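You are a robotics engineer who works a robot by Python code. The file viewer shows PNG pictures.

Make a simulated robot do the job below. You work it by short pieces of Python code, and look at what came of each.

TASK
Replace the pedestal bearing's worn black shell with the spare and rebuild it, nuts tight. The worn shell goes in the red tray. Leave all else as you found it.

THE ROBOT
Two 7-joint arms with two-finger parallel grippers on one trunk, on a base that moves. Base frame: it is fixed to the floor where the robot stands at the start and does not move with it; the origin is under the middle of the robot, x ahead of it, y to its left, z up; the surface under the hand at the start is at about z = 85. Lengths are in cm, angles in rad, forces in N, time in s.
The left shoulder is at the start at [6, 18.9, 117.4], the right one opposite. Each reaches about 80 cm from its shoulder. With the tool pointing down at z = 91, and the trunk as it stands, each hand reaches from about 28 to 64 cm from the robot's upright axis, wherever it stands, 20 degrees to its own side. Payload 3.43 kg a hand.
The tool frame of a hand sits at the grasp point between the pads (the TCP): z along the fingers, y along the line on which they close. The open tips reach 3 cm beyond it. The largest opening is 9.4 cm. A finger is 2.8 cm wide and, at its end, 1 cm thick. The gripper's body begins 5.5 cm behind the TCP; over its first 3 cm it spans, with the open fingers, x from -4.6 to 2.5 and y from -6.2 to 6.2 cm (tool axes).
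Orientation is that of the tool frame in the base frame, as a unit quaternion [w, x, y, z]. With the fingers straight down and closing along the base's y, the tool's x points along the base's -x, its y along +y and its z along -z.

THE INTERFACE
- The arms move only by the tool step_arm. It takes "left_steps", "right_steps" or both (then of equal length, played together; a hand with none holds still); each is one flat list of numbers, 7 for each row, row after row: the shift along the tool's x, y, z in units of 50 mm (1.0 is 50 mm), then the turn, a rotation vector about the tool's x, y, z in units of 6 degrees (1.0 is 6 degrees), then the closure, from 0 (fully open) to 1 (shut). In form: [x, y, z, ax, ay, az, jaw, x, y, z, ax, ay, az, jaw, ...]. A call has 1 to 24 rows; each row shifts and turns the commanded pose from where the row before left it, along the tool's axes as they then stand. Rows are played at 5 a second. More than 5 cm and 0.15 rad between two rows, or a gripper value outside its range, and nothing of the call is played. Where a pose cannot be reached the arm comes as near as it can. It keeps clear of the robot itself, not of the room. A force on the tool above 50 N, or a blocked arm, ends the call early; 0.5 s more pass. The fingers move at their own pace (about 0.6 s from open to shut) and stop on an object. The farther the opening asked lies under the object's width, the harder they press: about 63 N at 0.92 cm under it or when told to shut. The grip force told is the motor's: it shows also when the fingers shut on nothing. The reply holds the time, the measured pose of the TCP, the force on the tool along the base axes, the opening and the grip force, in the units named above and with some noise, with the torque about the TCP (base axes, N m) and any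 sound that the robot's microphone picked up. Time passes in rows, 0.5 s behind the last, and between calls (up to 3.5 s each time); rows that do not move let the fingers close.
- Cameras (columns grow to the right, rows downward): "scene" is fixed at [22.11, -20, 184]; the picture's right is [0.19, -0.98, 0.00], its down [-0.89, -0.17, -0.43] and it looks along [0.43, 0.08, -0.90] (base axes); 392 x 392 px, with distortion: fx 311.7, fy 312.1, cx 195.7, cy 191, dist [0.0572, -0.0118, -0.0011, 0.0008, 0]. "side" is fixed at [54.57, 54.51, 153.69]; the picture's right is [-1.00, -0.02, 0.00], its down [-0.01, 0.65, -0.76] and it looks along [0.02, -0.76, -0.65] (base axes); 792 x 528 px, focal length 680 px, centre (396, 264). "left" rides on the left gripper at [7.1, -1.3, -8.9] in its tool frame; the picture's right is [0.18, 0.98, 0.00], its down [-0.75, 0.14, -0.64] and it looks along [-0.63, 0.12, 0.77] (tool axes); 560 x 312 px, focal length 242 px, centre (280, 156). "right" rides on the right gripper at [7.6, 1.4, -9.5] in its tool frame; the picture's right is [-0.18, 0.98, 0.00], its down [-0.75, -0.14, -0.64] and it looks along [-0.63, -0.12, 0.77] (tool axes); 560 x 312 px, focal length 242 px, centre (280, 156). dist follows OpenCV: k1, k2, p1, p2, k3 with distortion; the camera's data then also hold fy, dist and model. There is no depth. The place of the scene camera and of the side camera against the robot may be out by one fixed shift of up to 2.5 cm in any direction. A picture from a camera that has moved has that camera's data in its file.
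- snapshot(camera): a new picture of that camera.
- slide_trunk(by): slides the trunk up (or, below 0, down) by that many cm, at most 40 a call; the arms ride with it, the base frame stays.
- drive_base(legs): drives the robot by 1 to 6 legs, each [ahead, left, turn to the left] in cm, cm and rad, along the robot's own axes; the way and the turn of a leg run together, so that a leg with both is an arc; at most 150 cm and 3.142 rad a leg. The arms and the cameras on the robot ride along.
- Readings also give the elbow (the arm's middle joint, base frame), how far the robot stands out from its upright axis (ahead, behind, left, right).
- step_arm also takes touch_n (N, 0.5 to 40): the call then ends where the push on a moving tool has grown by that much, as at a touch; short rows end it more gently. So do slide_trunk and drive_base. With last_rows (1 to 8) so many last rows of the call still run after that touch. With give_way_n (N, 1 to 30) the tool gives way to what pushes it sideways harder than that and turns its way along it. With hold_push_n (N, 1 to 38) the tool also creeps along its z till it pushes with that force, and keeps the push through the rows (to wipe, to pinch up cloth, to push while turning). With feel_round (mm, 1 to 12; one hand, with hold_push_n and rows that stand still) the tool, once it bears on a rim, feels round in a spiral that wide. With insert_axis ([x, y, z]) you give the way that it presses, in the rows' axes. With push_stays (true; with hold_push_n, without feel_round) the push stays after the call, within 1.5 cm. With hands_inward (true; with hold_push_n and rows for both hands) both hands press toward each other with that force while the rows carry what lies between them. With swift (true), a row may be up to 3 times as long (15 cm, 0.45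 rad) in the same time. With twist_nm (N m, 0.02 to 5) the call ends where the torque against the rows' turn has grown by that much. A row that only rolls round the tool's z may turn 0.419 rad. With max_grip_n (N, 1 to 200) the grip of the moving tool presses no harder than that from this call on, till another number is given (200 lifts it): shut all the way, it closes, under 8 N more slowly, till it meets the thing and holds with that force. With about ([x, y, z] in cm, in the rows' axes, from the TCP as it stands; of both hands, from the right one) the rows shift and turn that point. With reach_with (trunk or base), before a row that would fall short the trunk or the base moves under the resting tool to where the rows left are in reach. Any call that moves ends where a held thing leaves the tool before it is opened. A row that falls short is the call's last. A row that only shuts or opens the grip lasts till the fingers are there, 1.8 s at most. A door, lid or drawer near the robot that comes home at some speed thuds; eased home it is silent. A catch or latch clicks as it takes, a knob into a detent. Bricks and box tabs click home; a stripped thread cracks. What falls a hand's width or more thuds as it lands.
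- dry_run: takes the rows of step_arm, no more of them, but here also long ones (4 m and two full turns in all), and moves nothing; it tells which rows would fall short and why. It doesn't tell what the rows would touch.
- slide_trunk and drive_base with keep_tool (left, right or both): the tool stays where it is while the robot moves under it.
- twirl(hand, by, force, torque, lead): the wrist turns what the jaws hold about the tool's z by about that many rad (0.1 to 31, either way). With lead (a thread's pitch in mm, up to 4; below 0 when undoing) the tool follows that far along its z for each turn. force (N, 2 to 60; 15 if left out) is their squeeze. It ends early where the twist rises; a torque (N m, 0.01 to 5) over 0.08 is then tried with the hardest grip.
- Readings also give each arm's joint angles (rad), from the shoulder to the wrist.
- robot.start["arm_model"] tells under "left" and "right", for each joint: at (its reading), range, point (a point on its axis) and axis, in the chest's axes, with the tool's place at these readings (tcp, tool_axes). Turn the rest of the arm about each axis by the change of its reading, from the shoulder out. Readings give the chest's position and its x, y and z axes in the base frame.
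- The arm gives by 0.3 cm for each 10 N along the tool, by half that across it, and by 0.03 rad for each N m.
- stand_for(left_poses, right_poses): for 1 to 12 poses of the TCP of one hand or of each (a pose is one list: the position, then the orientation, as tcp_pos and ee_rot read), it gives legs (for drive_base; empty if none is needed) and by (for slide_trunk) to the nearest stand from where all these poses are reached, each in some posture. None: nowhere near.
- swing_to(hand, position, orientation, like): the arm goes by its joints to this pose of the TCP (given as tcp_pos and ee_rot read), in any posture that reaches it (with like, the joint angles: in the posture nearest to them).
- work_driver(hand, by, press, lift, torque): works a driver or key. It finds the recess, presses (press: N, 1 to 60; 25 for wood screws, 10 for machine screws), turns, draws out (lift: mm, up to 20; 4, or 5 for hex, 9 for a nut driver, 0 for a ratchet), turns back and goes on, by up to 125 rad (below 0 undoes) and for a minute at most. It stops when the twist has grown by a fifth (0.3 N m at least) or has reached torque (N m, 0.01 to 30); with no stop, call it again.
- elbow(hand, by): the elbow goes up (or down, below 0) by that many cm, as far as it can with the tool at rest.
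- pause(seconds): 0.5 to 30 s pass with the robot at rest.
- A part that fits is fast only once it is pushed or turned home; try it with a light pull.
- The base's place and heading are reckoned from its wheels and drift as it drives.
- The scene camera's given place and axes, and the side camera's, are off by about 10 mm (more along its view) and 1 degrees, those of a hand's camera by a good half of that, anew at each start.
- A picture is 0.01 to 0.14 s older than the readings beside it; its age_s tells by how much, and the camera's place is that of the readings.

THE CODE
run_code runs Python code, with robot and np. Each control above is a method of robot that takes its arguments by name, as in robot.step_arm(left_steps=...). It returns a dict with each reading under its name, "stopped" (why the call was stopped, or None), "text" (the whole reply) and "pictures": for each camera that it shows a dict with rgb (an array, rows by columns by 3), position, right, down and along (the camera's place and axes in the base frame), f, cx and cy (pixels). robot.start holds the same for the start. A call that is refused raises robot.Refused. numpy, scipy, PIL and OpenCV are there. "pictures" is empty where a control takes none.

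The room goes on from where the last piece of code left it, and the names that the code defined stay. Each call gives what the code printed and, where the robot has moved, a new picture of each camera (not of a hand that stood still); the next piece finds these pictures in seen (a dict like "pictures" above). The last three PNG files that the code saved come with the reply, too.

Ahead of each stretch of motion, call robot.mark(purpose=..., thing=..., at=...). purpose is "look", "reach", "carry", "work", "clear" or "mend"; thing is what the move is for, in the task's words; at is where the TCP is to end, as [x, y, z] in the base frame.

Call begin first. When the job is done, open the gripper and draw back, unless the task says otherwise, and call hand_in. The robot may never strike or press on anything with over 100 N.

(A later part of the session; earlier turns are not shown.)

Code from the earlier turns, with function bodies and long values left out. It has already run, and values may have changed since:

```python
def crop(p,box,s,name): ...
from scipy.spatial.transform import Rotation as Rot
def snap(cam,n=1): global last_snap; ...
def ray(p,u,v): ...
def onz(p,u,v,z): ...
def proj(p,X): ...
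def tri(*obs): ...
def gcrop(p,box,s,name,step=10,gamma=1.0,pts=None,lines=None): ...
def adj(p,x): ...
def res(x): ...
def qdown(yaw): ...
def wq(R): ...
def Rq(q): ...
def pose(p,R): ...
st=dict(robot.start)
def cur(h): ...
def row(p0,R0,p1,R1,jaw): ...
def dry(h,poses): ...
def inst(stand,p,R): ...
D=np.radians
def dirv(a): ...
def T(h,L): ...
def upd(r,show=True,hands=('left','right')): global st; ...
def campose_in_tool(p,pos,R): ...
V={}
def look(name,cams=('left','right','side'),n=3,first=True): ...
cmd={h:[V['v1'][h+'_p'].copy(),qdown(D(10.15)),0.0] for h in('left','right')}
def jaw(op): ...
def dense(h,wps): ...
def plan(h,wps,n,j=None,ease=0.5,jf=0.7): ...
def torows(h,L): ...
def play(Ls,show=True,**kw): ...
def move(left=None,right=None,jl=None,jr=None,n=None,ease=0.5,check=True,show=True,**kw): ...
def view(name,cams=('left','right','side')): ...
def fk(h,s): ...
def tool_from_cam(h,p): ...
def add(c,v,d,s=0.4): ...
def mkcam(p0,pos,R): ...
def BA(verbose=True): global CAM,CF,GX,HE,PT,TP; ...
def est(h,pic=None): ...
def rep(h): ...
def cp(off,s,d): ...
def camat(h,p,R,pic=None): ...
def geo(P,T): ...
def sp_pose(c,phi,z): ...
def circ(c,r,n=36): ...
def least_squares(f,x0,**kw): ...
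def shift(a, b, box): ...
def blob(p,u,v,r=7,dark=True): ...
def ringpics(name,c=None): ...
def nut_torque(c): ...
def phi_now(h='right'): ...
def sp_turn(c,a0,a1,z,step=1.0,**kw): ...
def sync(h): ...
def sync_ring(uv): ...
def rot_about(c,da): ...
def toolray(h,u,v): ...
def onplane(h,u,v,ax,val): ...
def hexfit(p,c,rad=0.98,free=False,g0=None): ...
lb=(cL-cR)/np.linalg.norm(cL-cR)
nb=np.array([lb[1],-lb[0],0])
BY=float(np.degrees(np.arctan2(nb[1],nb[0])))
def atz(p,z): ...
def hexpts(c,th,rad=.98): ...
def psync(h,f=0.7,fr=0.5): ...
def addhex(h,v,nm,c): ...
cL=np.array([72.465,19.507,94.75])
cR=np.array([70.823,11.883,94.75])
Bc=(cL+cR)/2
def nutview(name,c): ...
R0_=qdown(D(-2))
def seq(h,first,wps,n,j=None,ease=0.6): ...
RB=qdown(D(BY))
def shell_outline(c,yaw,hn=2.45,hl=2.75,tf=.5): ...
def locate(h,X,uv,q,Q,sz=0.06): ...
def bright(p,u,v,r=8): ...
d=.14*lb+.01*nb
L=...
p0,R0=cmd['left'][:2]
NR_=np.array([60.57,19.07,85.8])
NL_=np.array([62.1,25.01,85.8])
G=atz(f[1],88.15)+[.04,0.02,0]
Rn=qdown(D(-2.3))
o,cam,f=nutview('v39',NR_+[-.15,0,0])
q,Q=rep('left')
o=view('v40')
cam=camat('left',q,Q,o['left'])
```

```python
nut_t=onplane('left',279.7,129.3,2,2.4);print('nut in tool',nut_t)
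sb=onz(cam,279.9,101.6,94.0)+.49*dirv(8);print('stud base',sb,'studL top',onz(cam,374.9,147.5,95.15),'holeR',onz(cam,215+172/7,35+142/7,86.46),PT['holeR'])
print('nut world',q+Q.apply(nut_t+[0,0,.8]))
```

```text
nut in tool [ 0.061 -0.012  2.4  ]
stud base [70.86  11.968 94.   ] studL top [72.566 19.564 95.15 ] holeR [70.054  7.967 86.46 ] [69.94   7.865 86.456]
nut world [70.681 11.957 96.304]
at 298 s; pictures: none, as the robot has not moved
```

```python
p0,R0=cmd['left'][:2];d=np.array([.19,0,0])
L=[(p0+d*f+[0,0,-dz],R0,1.0) for f,dz in[(.6,.3),(1,.65),(1,.95),(1,1.15),(1,1.3),(1,1.45),(1,1.6),(1,1.75),(1,1.9),(1,2.05)]]
r=play({'left':L},touch_n=4)
o,cam,f=nutview('v41',atz(cR,cur('left')[0][2]-2.4))
```

```text
t 299.3 stopped: stopped in row 6 (left hand): the force on the tool changed by as much as was asked; the commanded pose now lies on the row's line, as far along as the tool got
  left [70.98 11.79 98.63] yaw -2.3 z [-0.002 -0.004] F [0.9, -0.6, 0.4] T [-0.02, 0.03, 0.02] open 1.65 grip 18.4
  > left joints allow a turn about the tool's z of: [3.142, -2.793]
  > stopped in row 6 (left hand): the force on the tool changed by as much as was asked; the commanded pose now lies on the row's line, as far along as the tool got
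   meas-cmd left [-0.033 -0.093  1.08 ] [-0.004  0.002  0.   ]
  est left [71.06  11.784 98.606] est-cmd [ 0.047 -0.099  1.056] [-0.003  0.002  0.001]
(np.float64(-3.9), array([71.009, 11.775, 96.23 ]), np.float64(69.8)) in tool [ 0.046 -0.004  2.376]
at 299 s; pictures: scene, left, side, a.png, c.png
```

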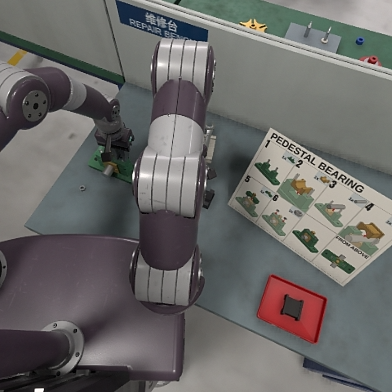

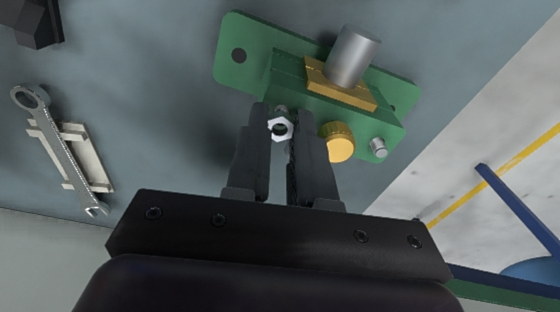

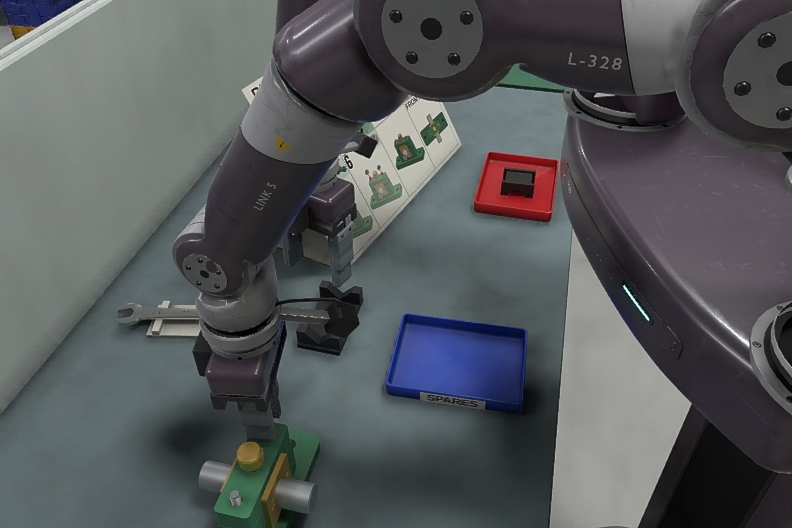

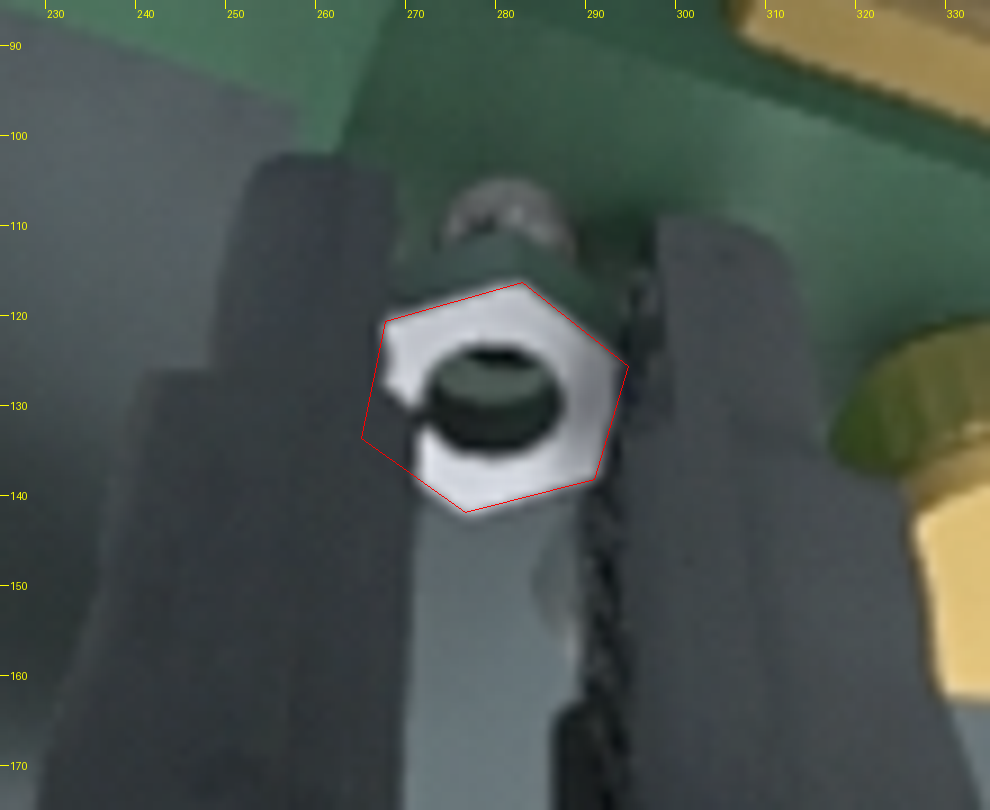

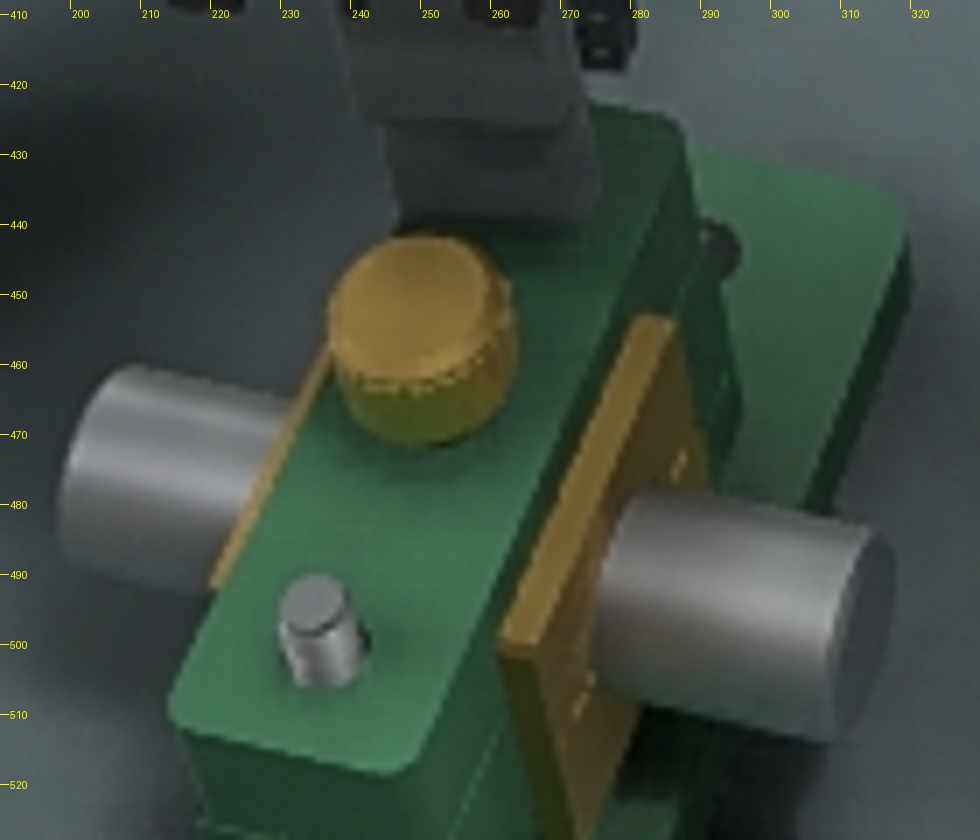

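```python
q,Q=est('left')
sb=onz(cam,281.6,104.6,94.0)+.49*dirv(8);nw=q+Q.apply(nut_t+[0,0,.8]);print('stud base',sb,'nut',nw,sb-nw)
hb=blob(o['left'],239,55,10);print(hb,onz(cam,*hb,86.46)-PT['holeR'])
# the same measure where the nut had just come off (v18, left stud)
o18=V['v18'];c18=camat('left',np.array([72.398,19.586,98.202]),o18['left_R'])
print('v18 stud base',onz(c18,280.3,107.6,94.0)+.49*dirv(10),'tool axis',np.array([72.398,19.586,98.202])+o18['left_R'].apply([0,0,3]))
gcrop(o['left'],(215,35,395,170),7,'a.png',gamma=0.7)
```

```text
stud base [70.918 11.869 94.   ] nut [70.992 11.766 95.406] [-0.074  0.103 -1.406]
(239.12187139006545, 55.60589141316904) [ 0.153 -0.006  0.004]
v18 stud base [72.292 19.611 94.   ] tool axis [72.404 19.598 95.202]
at 299 s; pictures: a.png
```

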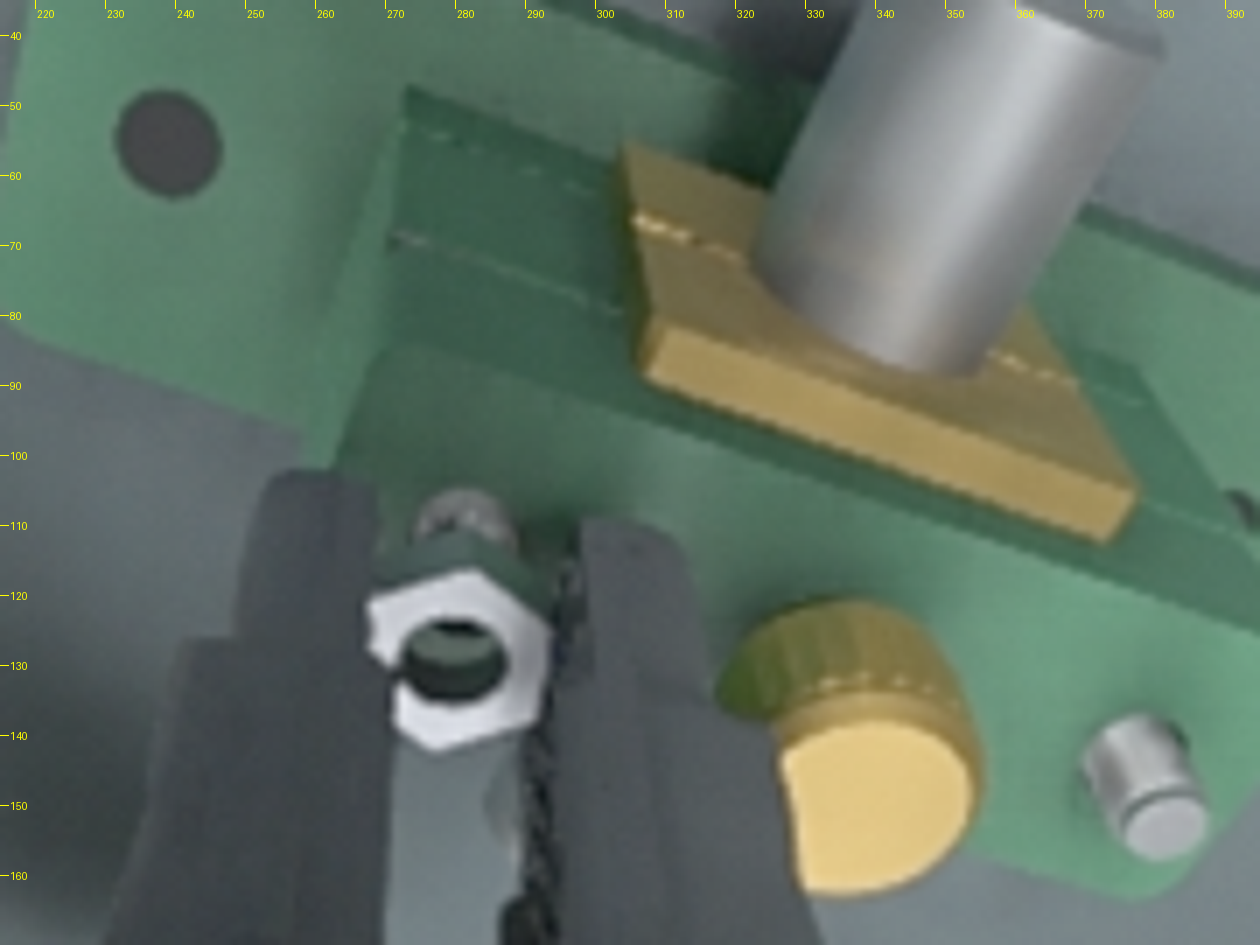

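```python
cmd['left'][0]=q.copy();p0,R0=cmd['left'][:2];d=np.array([-.04,.1,0])
L=[(p0+d*f+[0,0,-dz],R0,1.0) for f,dz in[(1,0),(1,.08),(1,.2),(1,.35),(1,.5),(1,.65),(1,.8),(1,.95)]]
r=play({'left':L},touch_n=5)
o,cam,f=nutview('v42',atz(cR,cur('left')[0][2]-2.4))
```

```text
t 301.3 stopped: stopped in row 8 (left hand): the force on the tool changed by as much as was asked; the commanded pose now lies on the row's line, as far along as the tool got
  left [70.88 11.84 98.  ] yaw -2.1 z [-0.004 -0.002] F [-2.6, -2.6, 0.3] T [-0.02, 0.06, 0.03] open 1.65 grip 17.8
  > left joints allow a turn about the tool's z of: [3.142, -2.793]
  > stopped in row 8 (left hand): the force on the tool changed by as much as was asked; the commanded pose now lies on the row's line, as far along as the tool got
   meas-cmd left [-0.14  -0.044  0.344] [-0.002  0.004  0.004]
  est left [70.882 11.872 98.051] est-cmd [-0.138 -0.012  0.395] [-0.003  0.004  0.004]
(np.float64(-2.8), array([70.858, 11.87 , 95.6  ]), np.float64(62.0)) in tool [0.014 0.005 2.451]
at 301 s; pictures: scene, left, side, a.png, c.png
```

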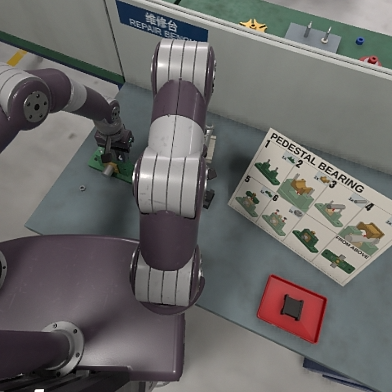

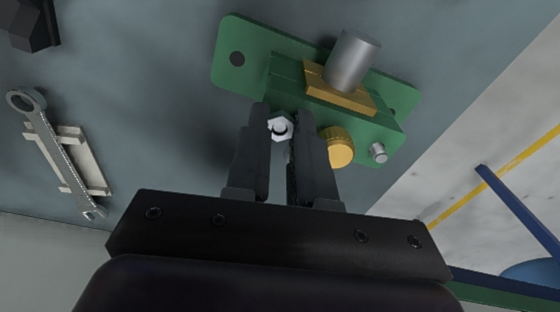

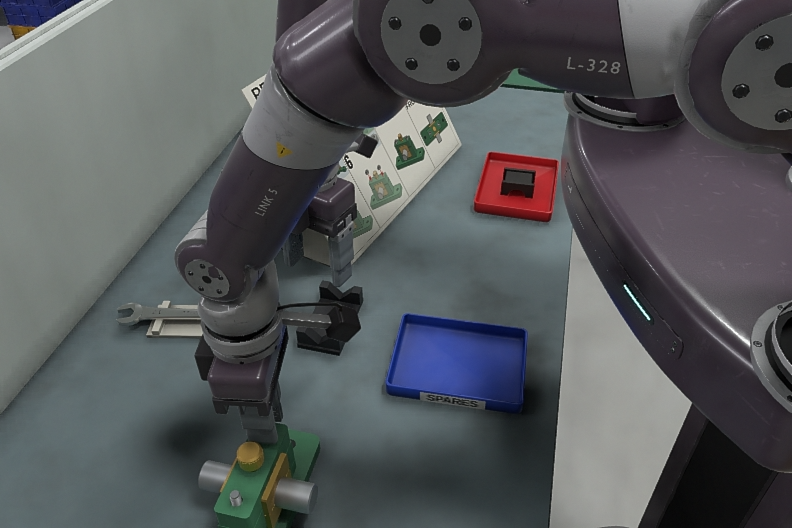

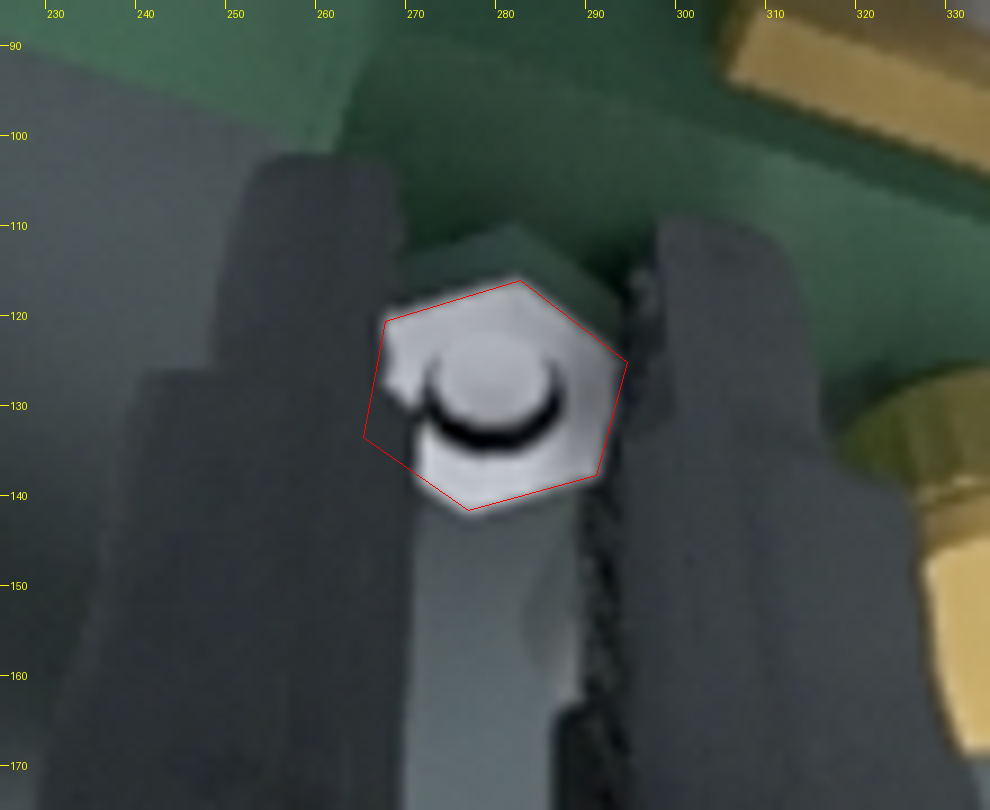

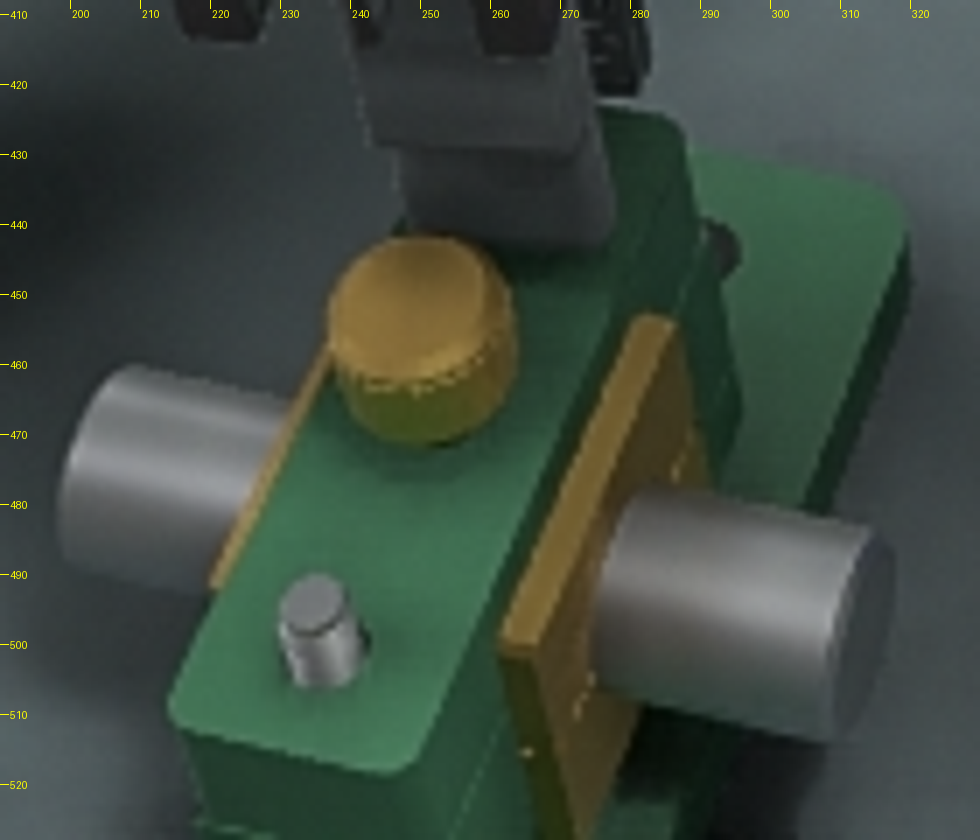

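```python
sync('left');p0,R0=cmd['left'][:2]
robot.mark(purpose='work',thing='right nut, run down by hand',at=atz(cR,97.2).tolist())
r=play({'left':[(p0+[-.04,-.04,-.12],R0,1.0)]})
r=upd(robot.twirl(hand='left',by=6*np.pi,force=15,lead=1.5),hands=['left'])
o,cam,f=nutview('v43',atz(cR,95.1))
```

```text
t 301.8 stopped: None
  left [70.88 11.84 98.  ] yaw -2.2 z [-0.004 -0.004] F [-2.5, 0.2, 5.4] T [0.04, 0.13, 0.0] open 1.65 grip 18.3
  > left joints allow a turn about the tool's z of: [3.142, -2.793]
   meas-cmd left [0.038 0.008 0.069] [-0.001 -0.    -0.002]
t 333.9 stopped: the force on the tool changed by as much as was asked; the commanded pose is now the measured one
  left [70.93 11.94 99.82] yaw 18.6 z [0.003 0.005] F [0.4, 0.5, -0.1] T [-0.05, 0.06, -0.02] open 9.33 grip 0.1
  > stopped: the force on the tool changed by as much as was asked; the commanded pose is now the measured one
  > fingers rolled: 9.076
  > strokes: 4
  est left [70.871 11.963 99.863] est-cmd [0.029 0.132 1.932] [ 0.009 -0.007  0.361]
(np.float64(20.8), array([70.417, 12.147, 95.1  ]), np.float64(1.6)) in tool [0.391 0.298 4.763]
at 334 s; pictures: scene, left, side, a.png, c.png
```

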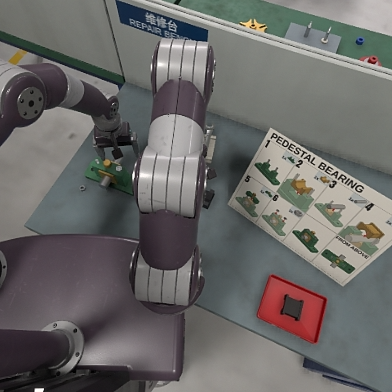

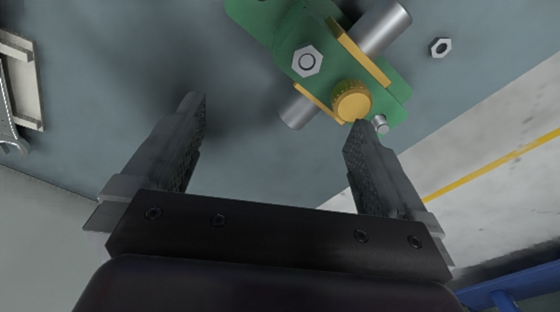

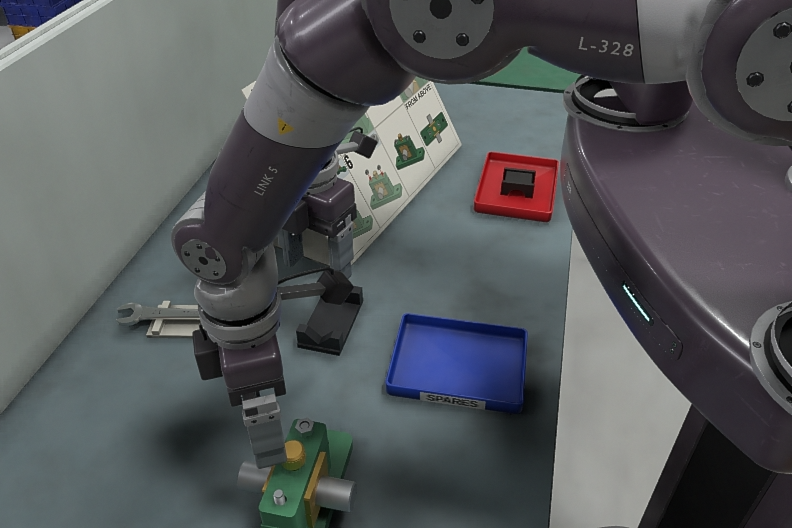

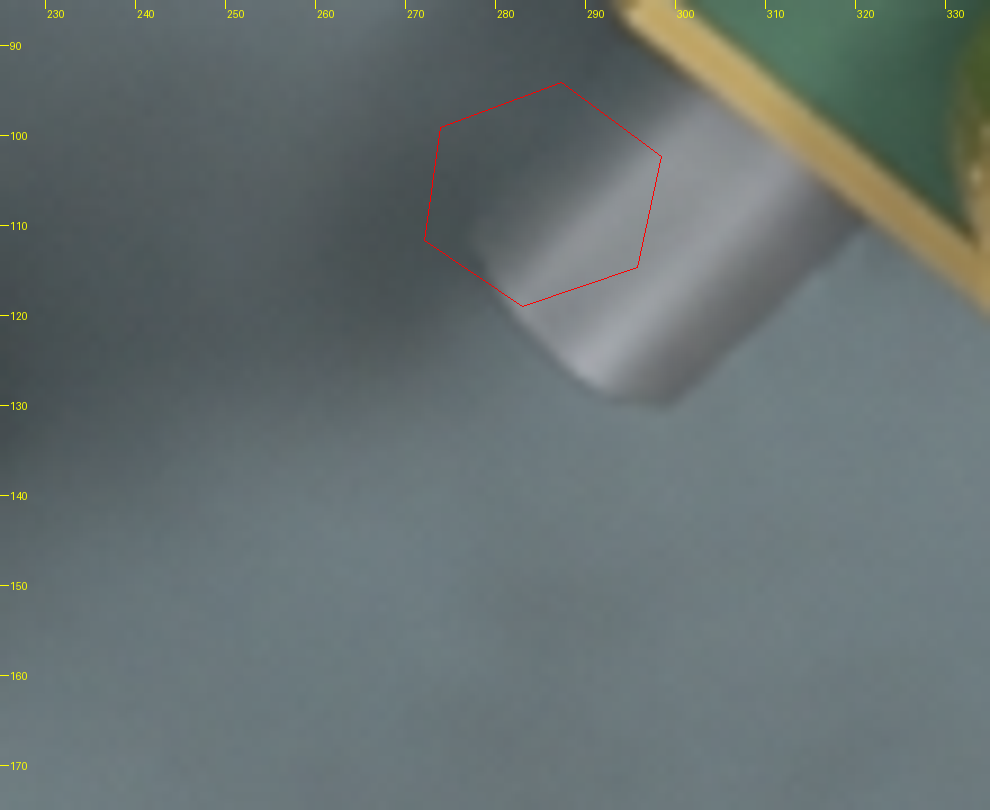

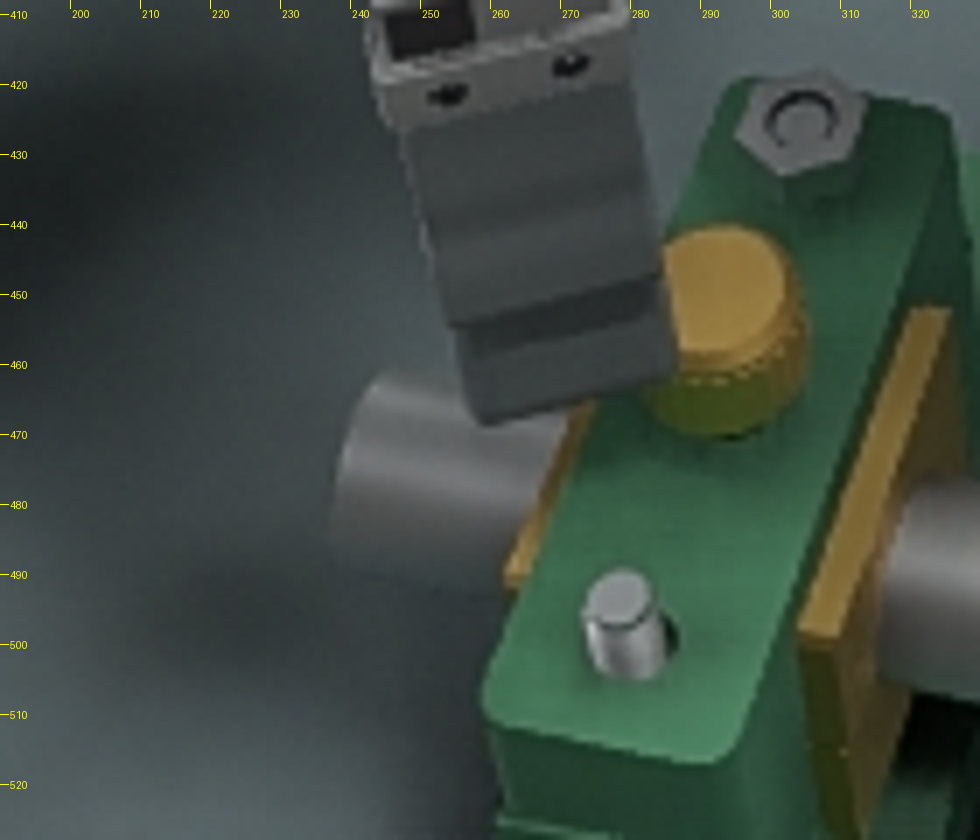

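```python
print(st['text'])
q,Q=est('left');cam=camat('left',q,Q,o['left']);sd=dict(CF['side'],rgb=o['side']['rgb'])
print('studL',onz(sd,190+621/7,408+596/7,95.3),'orig',onz(sd,234.9,493.6,95.3))
print('studR',onz(sd,190+803/7,408+124/7,95.3),'orig',onz(sd,266.4,426.6,95.3))
print('tri nut',tri((sd,190+801/7,408+121/7),(cam,307,61.5)),'studL',tri((sd,190+621/7,408+596/7),(cam,383.5,129.5)))
gcrop(o['left'],(220,0,470,150),5.5,'a.png',gamma=0.8)
gcrop(o['side'],(220,400,380,528),7,'c.png',gamma=.7)
gcrop(seen['scene'],(60,130,170,210),10,'b.png',gamma=.8)
```

```text
time: 333.9
left_tcp_pos: [70.93, 11.94, 99.82]
left_ee_rot: [0.002, -0.162, 0.987, 0.002]
left_force: [0.4, 0.5, -0.1]
left_wrist_torque: [-0.05, 0.06, -0.02]
left_opening: 9.33
left_gripper_force: 0.1
left_joint angles: [-0.433, 0.796, 0.513, 1.257, -0.01, 0.571, 0.588]
left_elbow: [53.21, 16.31, 141.28]
right_tcp_pos: [68.07, -10.53, 100.09]
right_ee_rot: [0.002, -0.499, 0.866, 0.0]
right_force: [-0.6, 0.8, 0.4]
right_wrist_torque: [-0.01, -0.02, 0.03]
right_opening: 6.38
right_gripper_force: 0.0
right_joint angles: [0.084, 0.66, 0.41, 1.861, 0.012, 0.204, -0.962]
right_elbow: [58.64, -11.51, 146.57]
trunk travel left (down, up): [-86.6, 12.4]
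robot x, y, heading: [24.37, 4.05, 0.177]
stands out: [52.6, 24.1, 27.5, 29.1]
chest position: [24.43, 3.71, 129.37]
chest axes: [[0.9843, 0.1767, -0.0021], [-0.1767, 0.9843, 0.0006], [0.0022, -0.0002, 1.0]]
stopped: the force on the tool changed by as much as was asked; the commanded pose is now the measured one
fingers rolled: 9.076
strokes: 4
studL [68.327 19.426 95.3  ] orig [72.419 19.585 95.3  ]
studR [66.905 11.781 95.3  ] orig [70.799 11.993 95.3  ]
tri nut (array([66.971, 11.724, 95.302]), [0.03031611072868989, 0.03031611072870558]) studL (array([68.398, 19.376, 95.239]), [0.057165310644055084, 0.057165310644053224])
at 334 s; pictures: a.png, c.png, b.png
```

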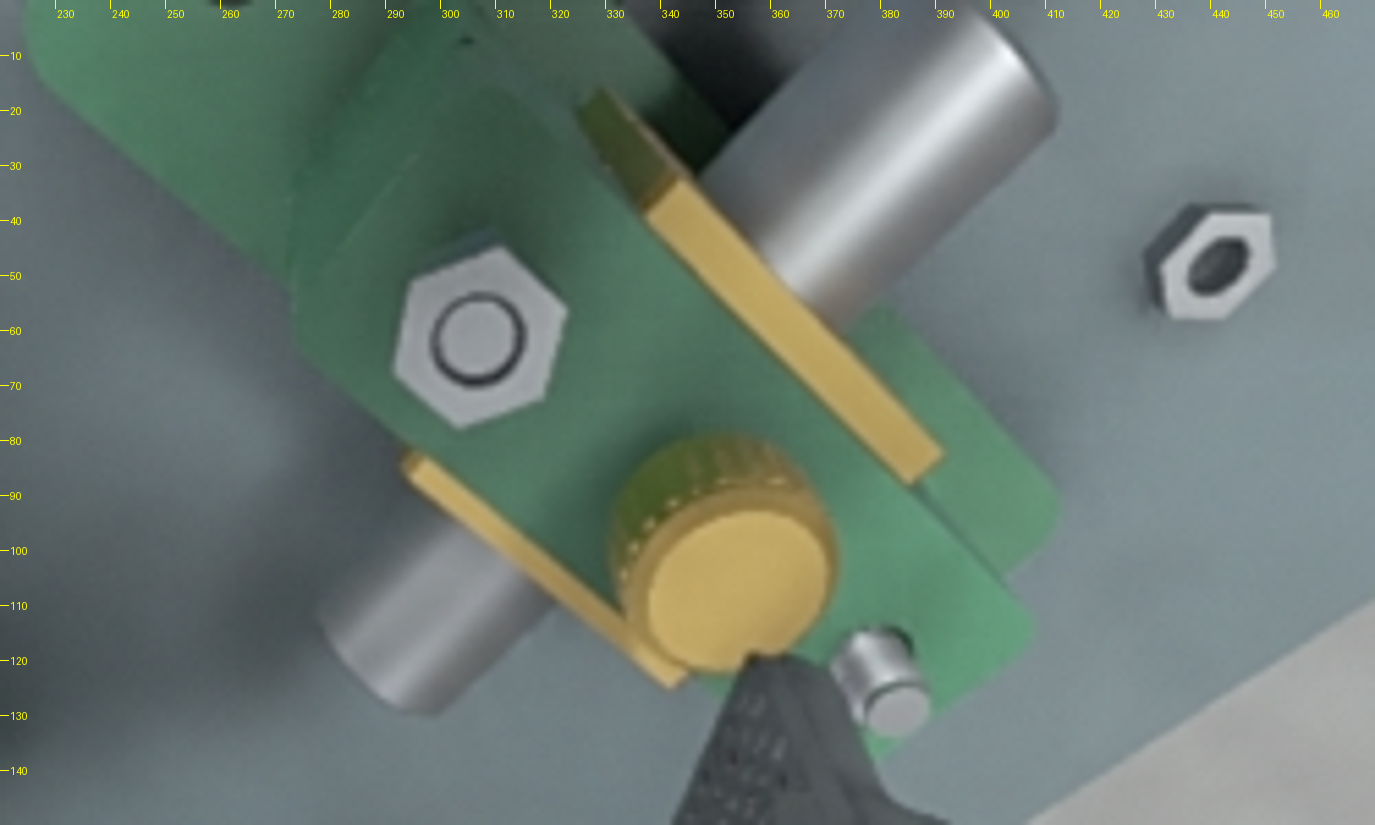

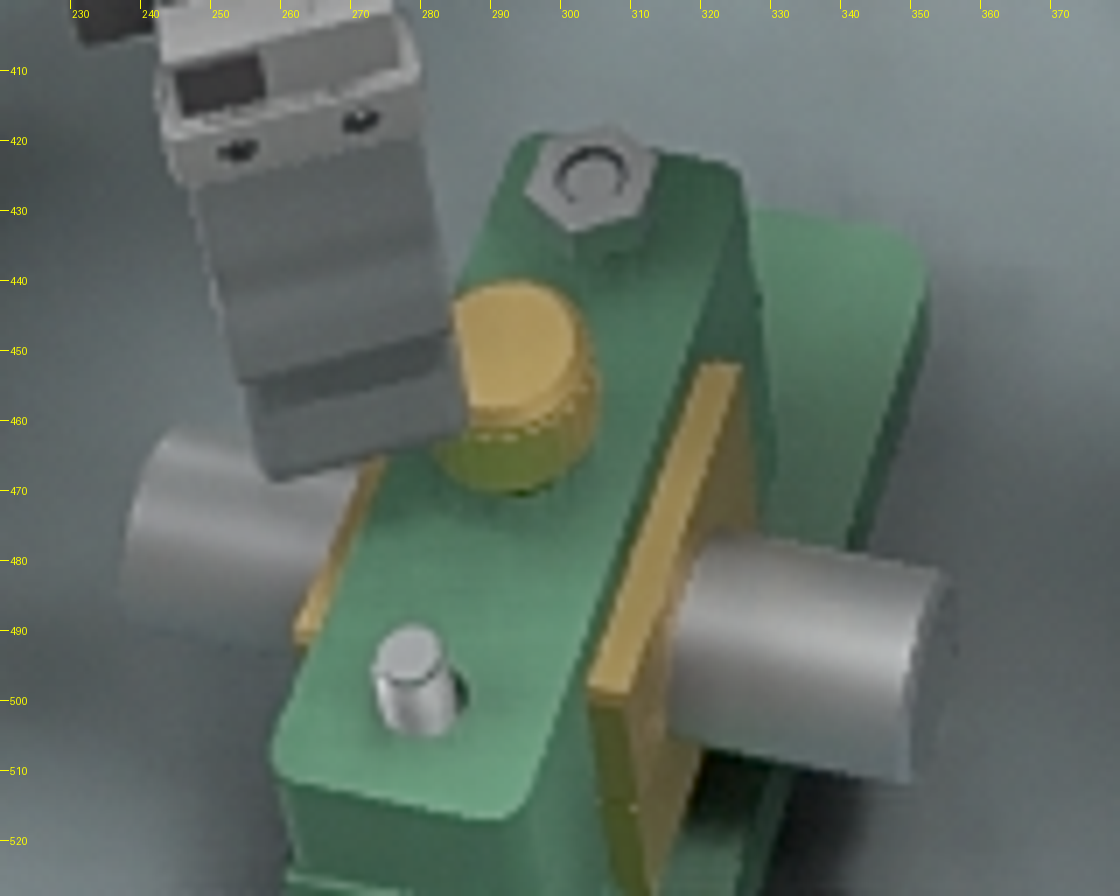

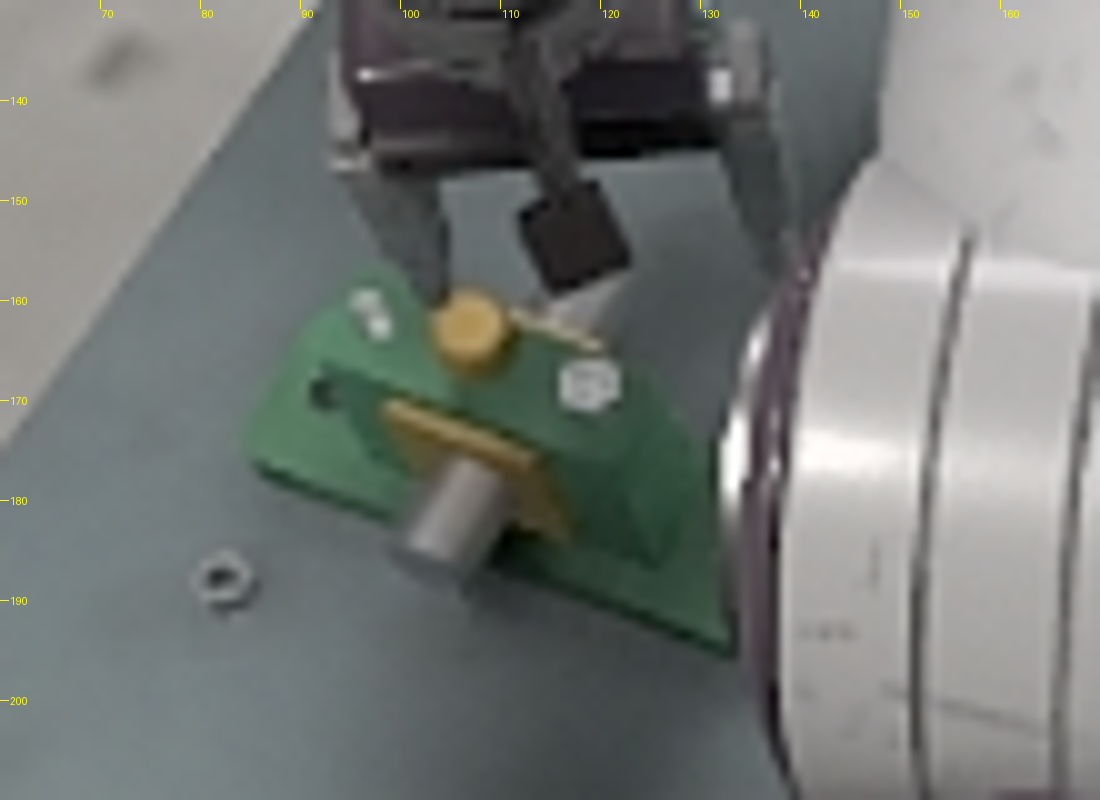

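```python
cL0,cR0,Bc0,BY0=cL.copy(),cR.copy(),Bc.copy(),BY
def setB(l,r_):
    global cL,cR,Bc,lb,nb,BY
    cL=atz(l,94.75);cR=atz(r_,94.75);Bc=(cL+cR)/2;lb=(cL-cR)/np.linalg.norm(cL-cR);nb=np.array([lb[1],-lb[0],0]);BY=float(np.degrees(np.arctan2(nb[1],nb[0])));print('bearing',Bc,BY,np.linalg.norm(cL-cR))
f=hexfit(cam,np.array([66.95,11.74,95.32]),free=True);print(f,hexfit(sd,np.array([66.95,11.74,95.32]),free=True))
setB([68.38,19.39],[66.94,11.74])
th=f[0]%60+120;th=th if th<165 else th-60;print(th)
sync('left');cmd['left'][2]=0.0;p0=cmd['left'][0]
robot.mark(purpose='mend',thing='right nut',at=atz(cR,97.65).tolist())
r=move(left=[(p0+[-.5,0,1.2],qdown(D(28))),(atz(cR,101),qdown(D(th-25))),(atz(cR,99.9),qdown(D(th)))],jl=jaw(2.25),ease=0.3)
upd(robot.pause(seconds=0.5),False)
o,cam,f=nutview('v44',atz(cR,95.32));gcrop(o['side'],(240,385,360,500),9,'c.png',gamma=.7)
```

```text
(np.float64(19.3), array([67.024, 11.742, 95.32 ]), np.float64(62.9)) (np.float64(20.7), array([66.93 , 11.771, 95.32 ]), np.float64(20.8))
bearing [67.66  15.565 94.75 ] -10.660348294535316 7.784349683820737
139.3
t 338.6 stopped: None
  left [67.05 11.71 99.75] yaw 139.4 z [ 0.004 -0.008] F [-0.4, -0.2, -0.1] T [0.01, 0.01, 0.01] open 2.53 grip 0.0
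  > left joints allow a turn about the tool's z of: [5.585, -0.175]
   meas-cmd left [ 0.11 -0.03 -0.15] [-0.008 -0.004  0.002]
  est left [66.994 11.757 99.806] est-cmd [ 0.054  0.017 -0.094] [-0.007 -0.003  0.002]
(np.float64(19.8), array([66.873, 11.774, 95.32 ]), np.float64(20.2)) in tool [-0.133  0.052  4.485]
at 339 s; pictures: scene, left, side, a.png, c.png
```

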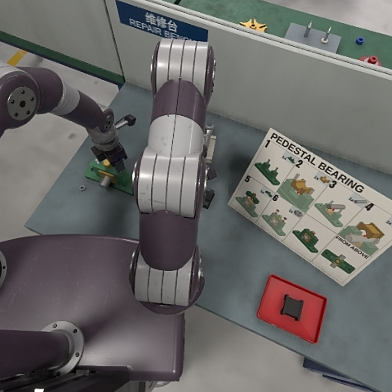

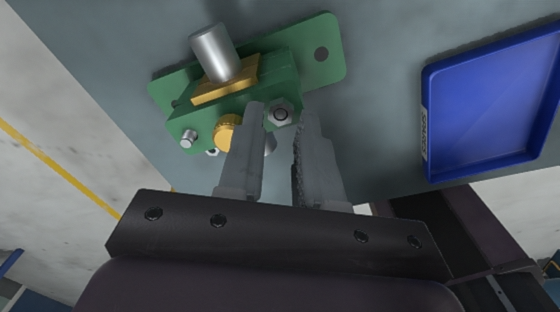

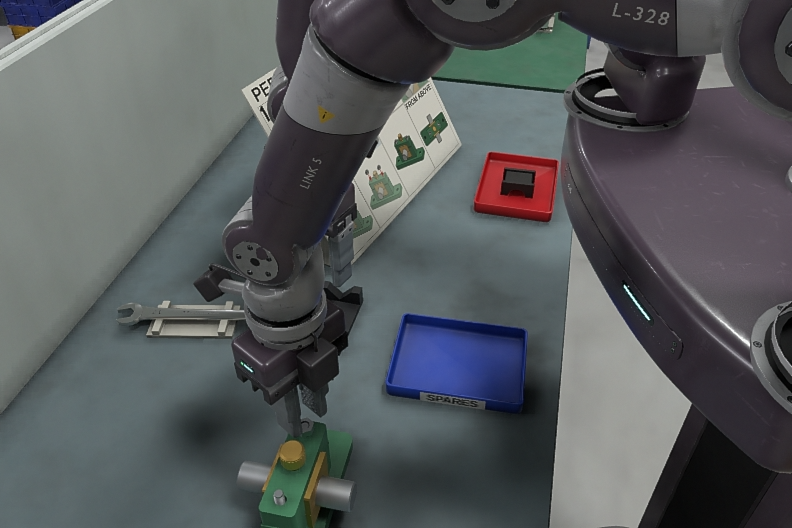

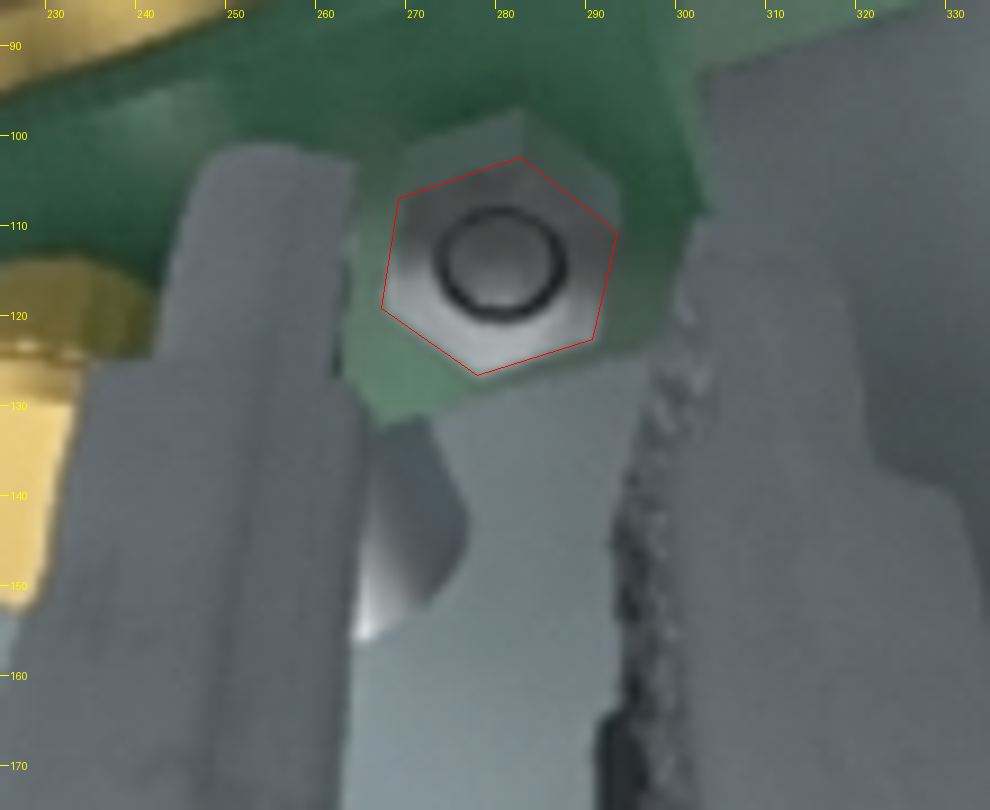

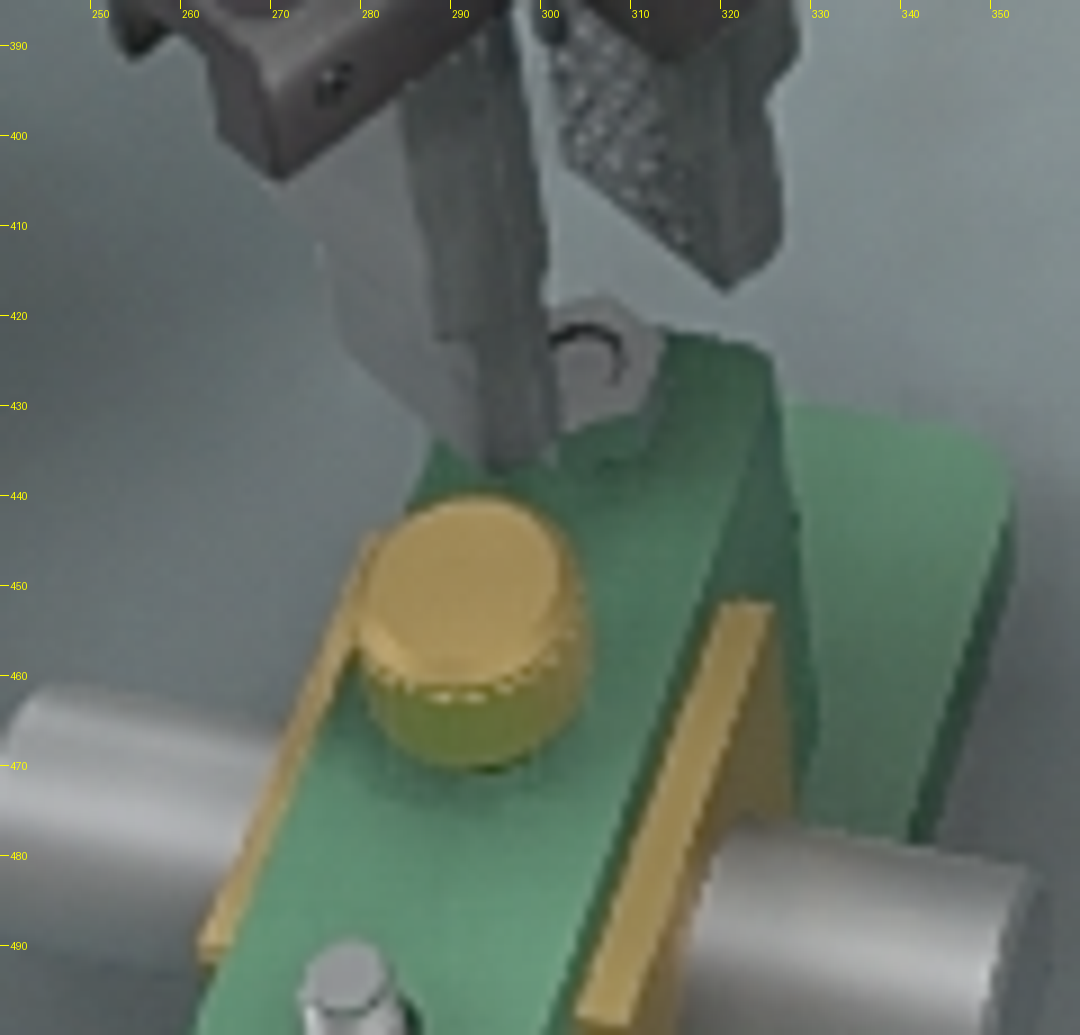

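```python
psync('left',.7,.5)
r=move(left=[(atz(cR,97.65)+[0,.01,0],qdown(D(139.7)))],n=5,ease=0.5,touch_n=4)
assert not r['stopped']
def brief(tag,r):
    upd(r,False);p=np.array(st['left_tcp_pos'])
    extra=[l for l in r['text'].split('\n') if not l.startswith(('time','left','right','trunk','robot','stands','chest'))]
    print(tag,p,'yaw %.1f'%phi_now('left'),'F',st['left_force'],'T',st['left_wrist_torque'],'open',st['left_opening'],st['left_gripper_force'],extra)
def fwd(deg=120,step=24,tw=0.12,grip=15,dz=0.0):
    n=int(np.ceil(deg/step-1e-6));rows=([0,0,dz/5,0,0,0,cmd['left'][2]] if dz else [])+[0,0,0,0,0,0,1.0]+[0,0,0,0,0,deg/n/6,1.0]*n
    r=robot.step_arm(left_steps=rows,twist_nm=tw,max_grip_n=grip);cmd['left'][2]=1.0;brief('fwd ',r);return r
def back(deg=120,op=2.3,dz=0.067):
    n=int(np.ceil(deg/24-1e-6));j=jaw(op);rows=[0,0,0,0,0,0,j]+[0,0,0,0,0,-deg/n/6,j]*n+([0,0,dz/5,0,0,0,j] if dz else [])
    r=robot.step_arm(left_steps=rows,touch_n=10);cmd['left'][2]=j;brief('back',r);return r
robot.mark(purpose='work',thing='right nut, run down by hand',at=atz(cR,97.2).tolist())
r=fwd()
if not r['stopped']:r=back()
o,cam,f=nutview('v45',atz(cR,95.26));gcrop(o['side'],(240,385,360,500),9,'c.png',gamma=.7)
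```

```text
t 340.5 stopped: None
  left [66.9  11.76 97.58] yaw 139.4 z [ 0.002 -0.005] F [0.3, -0.3, 0.0] T [-0.02, -0.01, 0.0] open 2.22 grip 0.1
  > left joints allow a turn about the tool's z of: [5.585, -0.175]
   meas-cmd left [-0.04  0.01 -0.07] [-0.005 -0.002 -0.005]
fwd  [66.92 11.81 97.55] yaw 19.3 F [0.6, -1.2, -0.3] T [-0.01, 0.01, -0.01] open 1.63 16.8 []
back [66.86 11.74 97.6 ] yaw 139.9 F [0.2, -0.4, -0.5] T [-0.01, 0.01, 0.0] open 2.35 0.0 []
  est left [66.831 11.778 97.594] est-cmd [-0.109  0.028 -0.056] [-0.005 -0.001  0.003]
(np.float64(23.5), array([67.252, 11.451, 95.26 ]), np.float64(12.8)) in tool [ 0.523 -0.03   2.336]
at 345 s; pictures: scene, left, side, a.png, c.png
```

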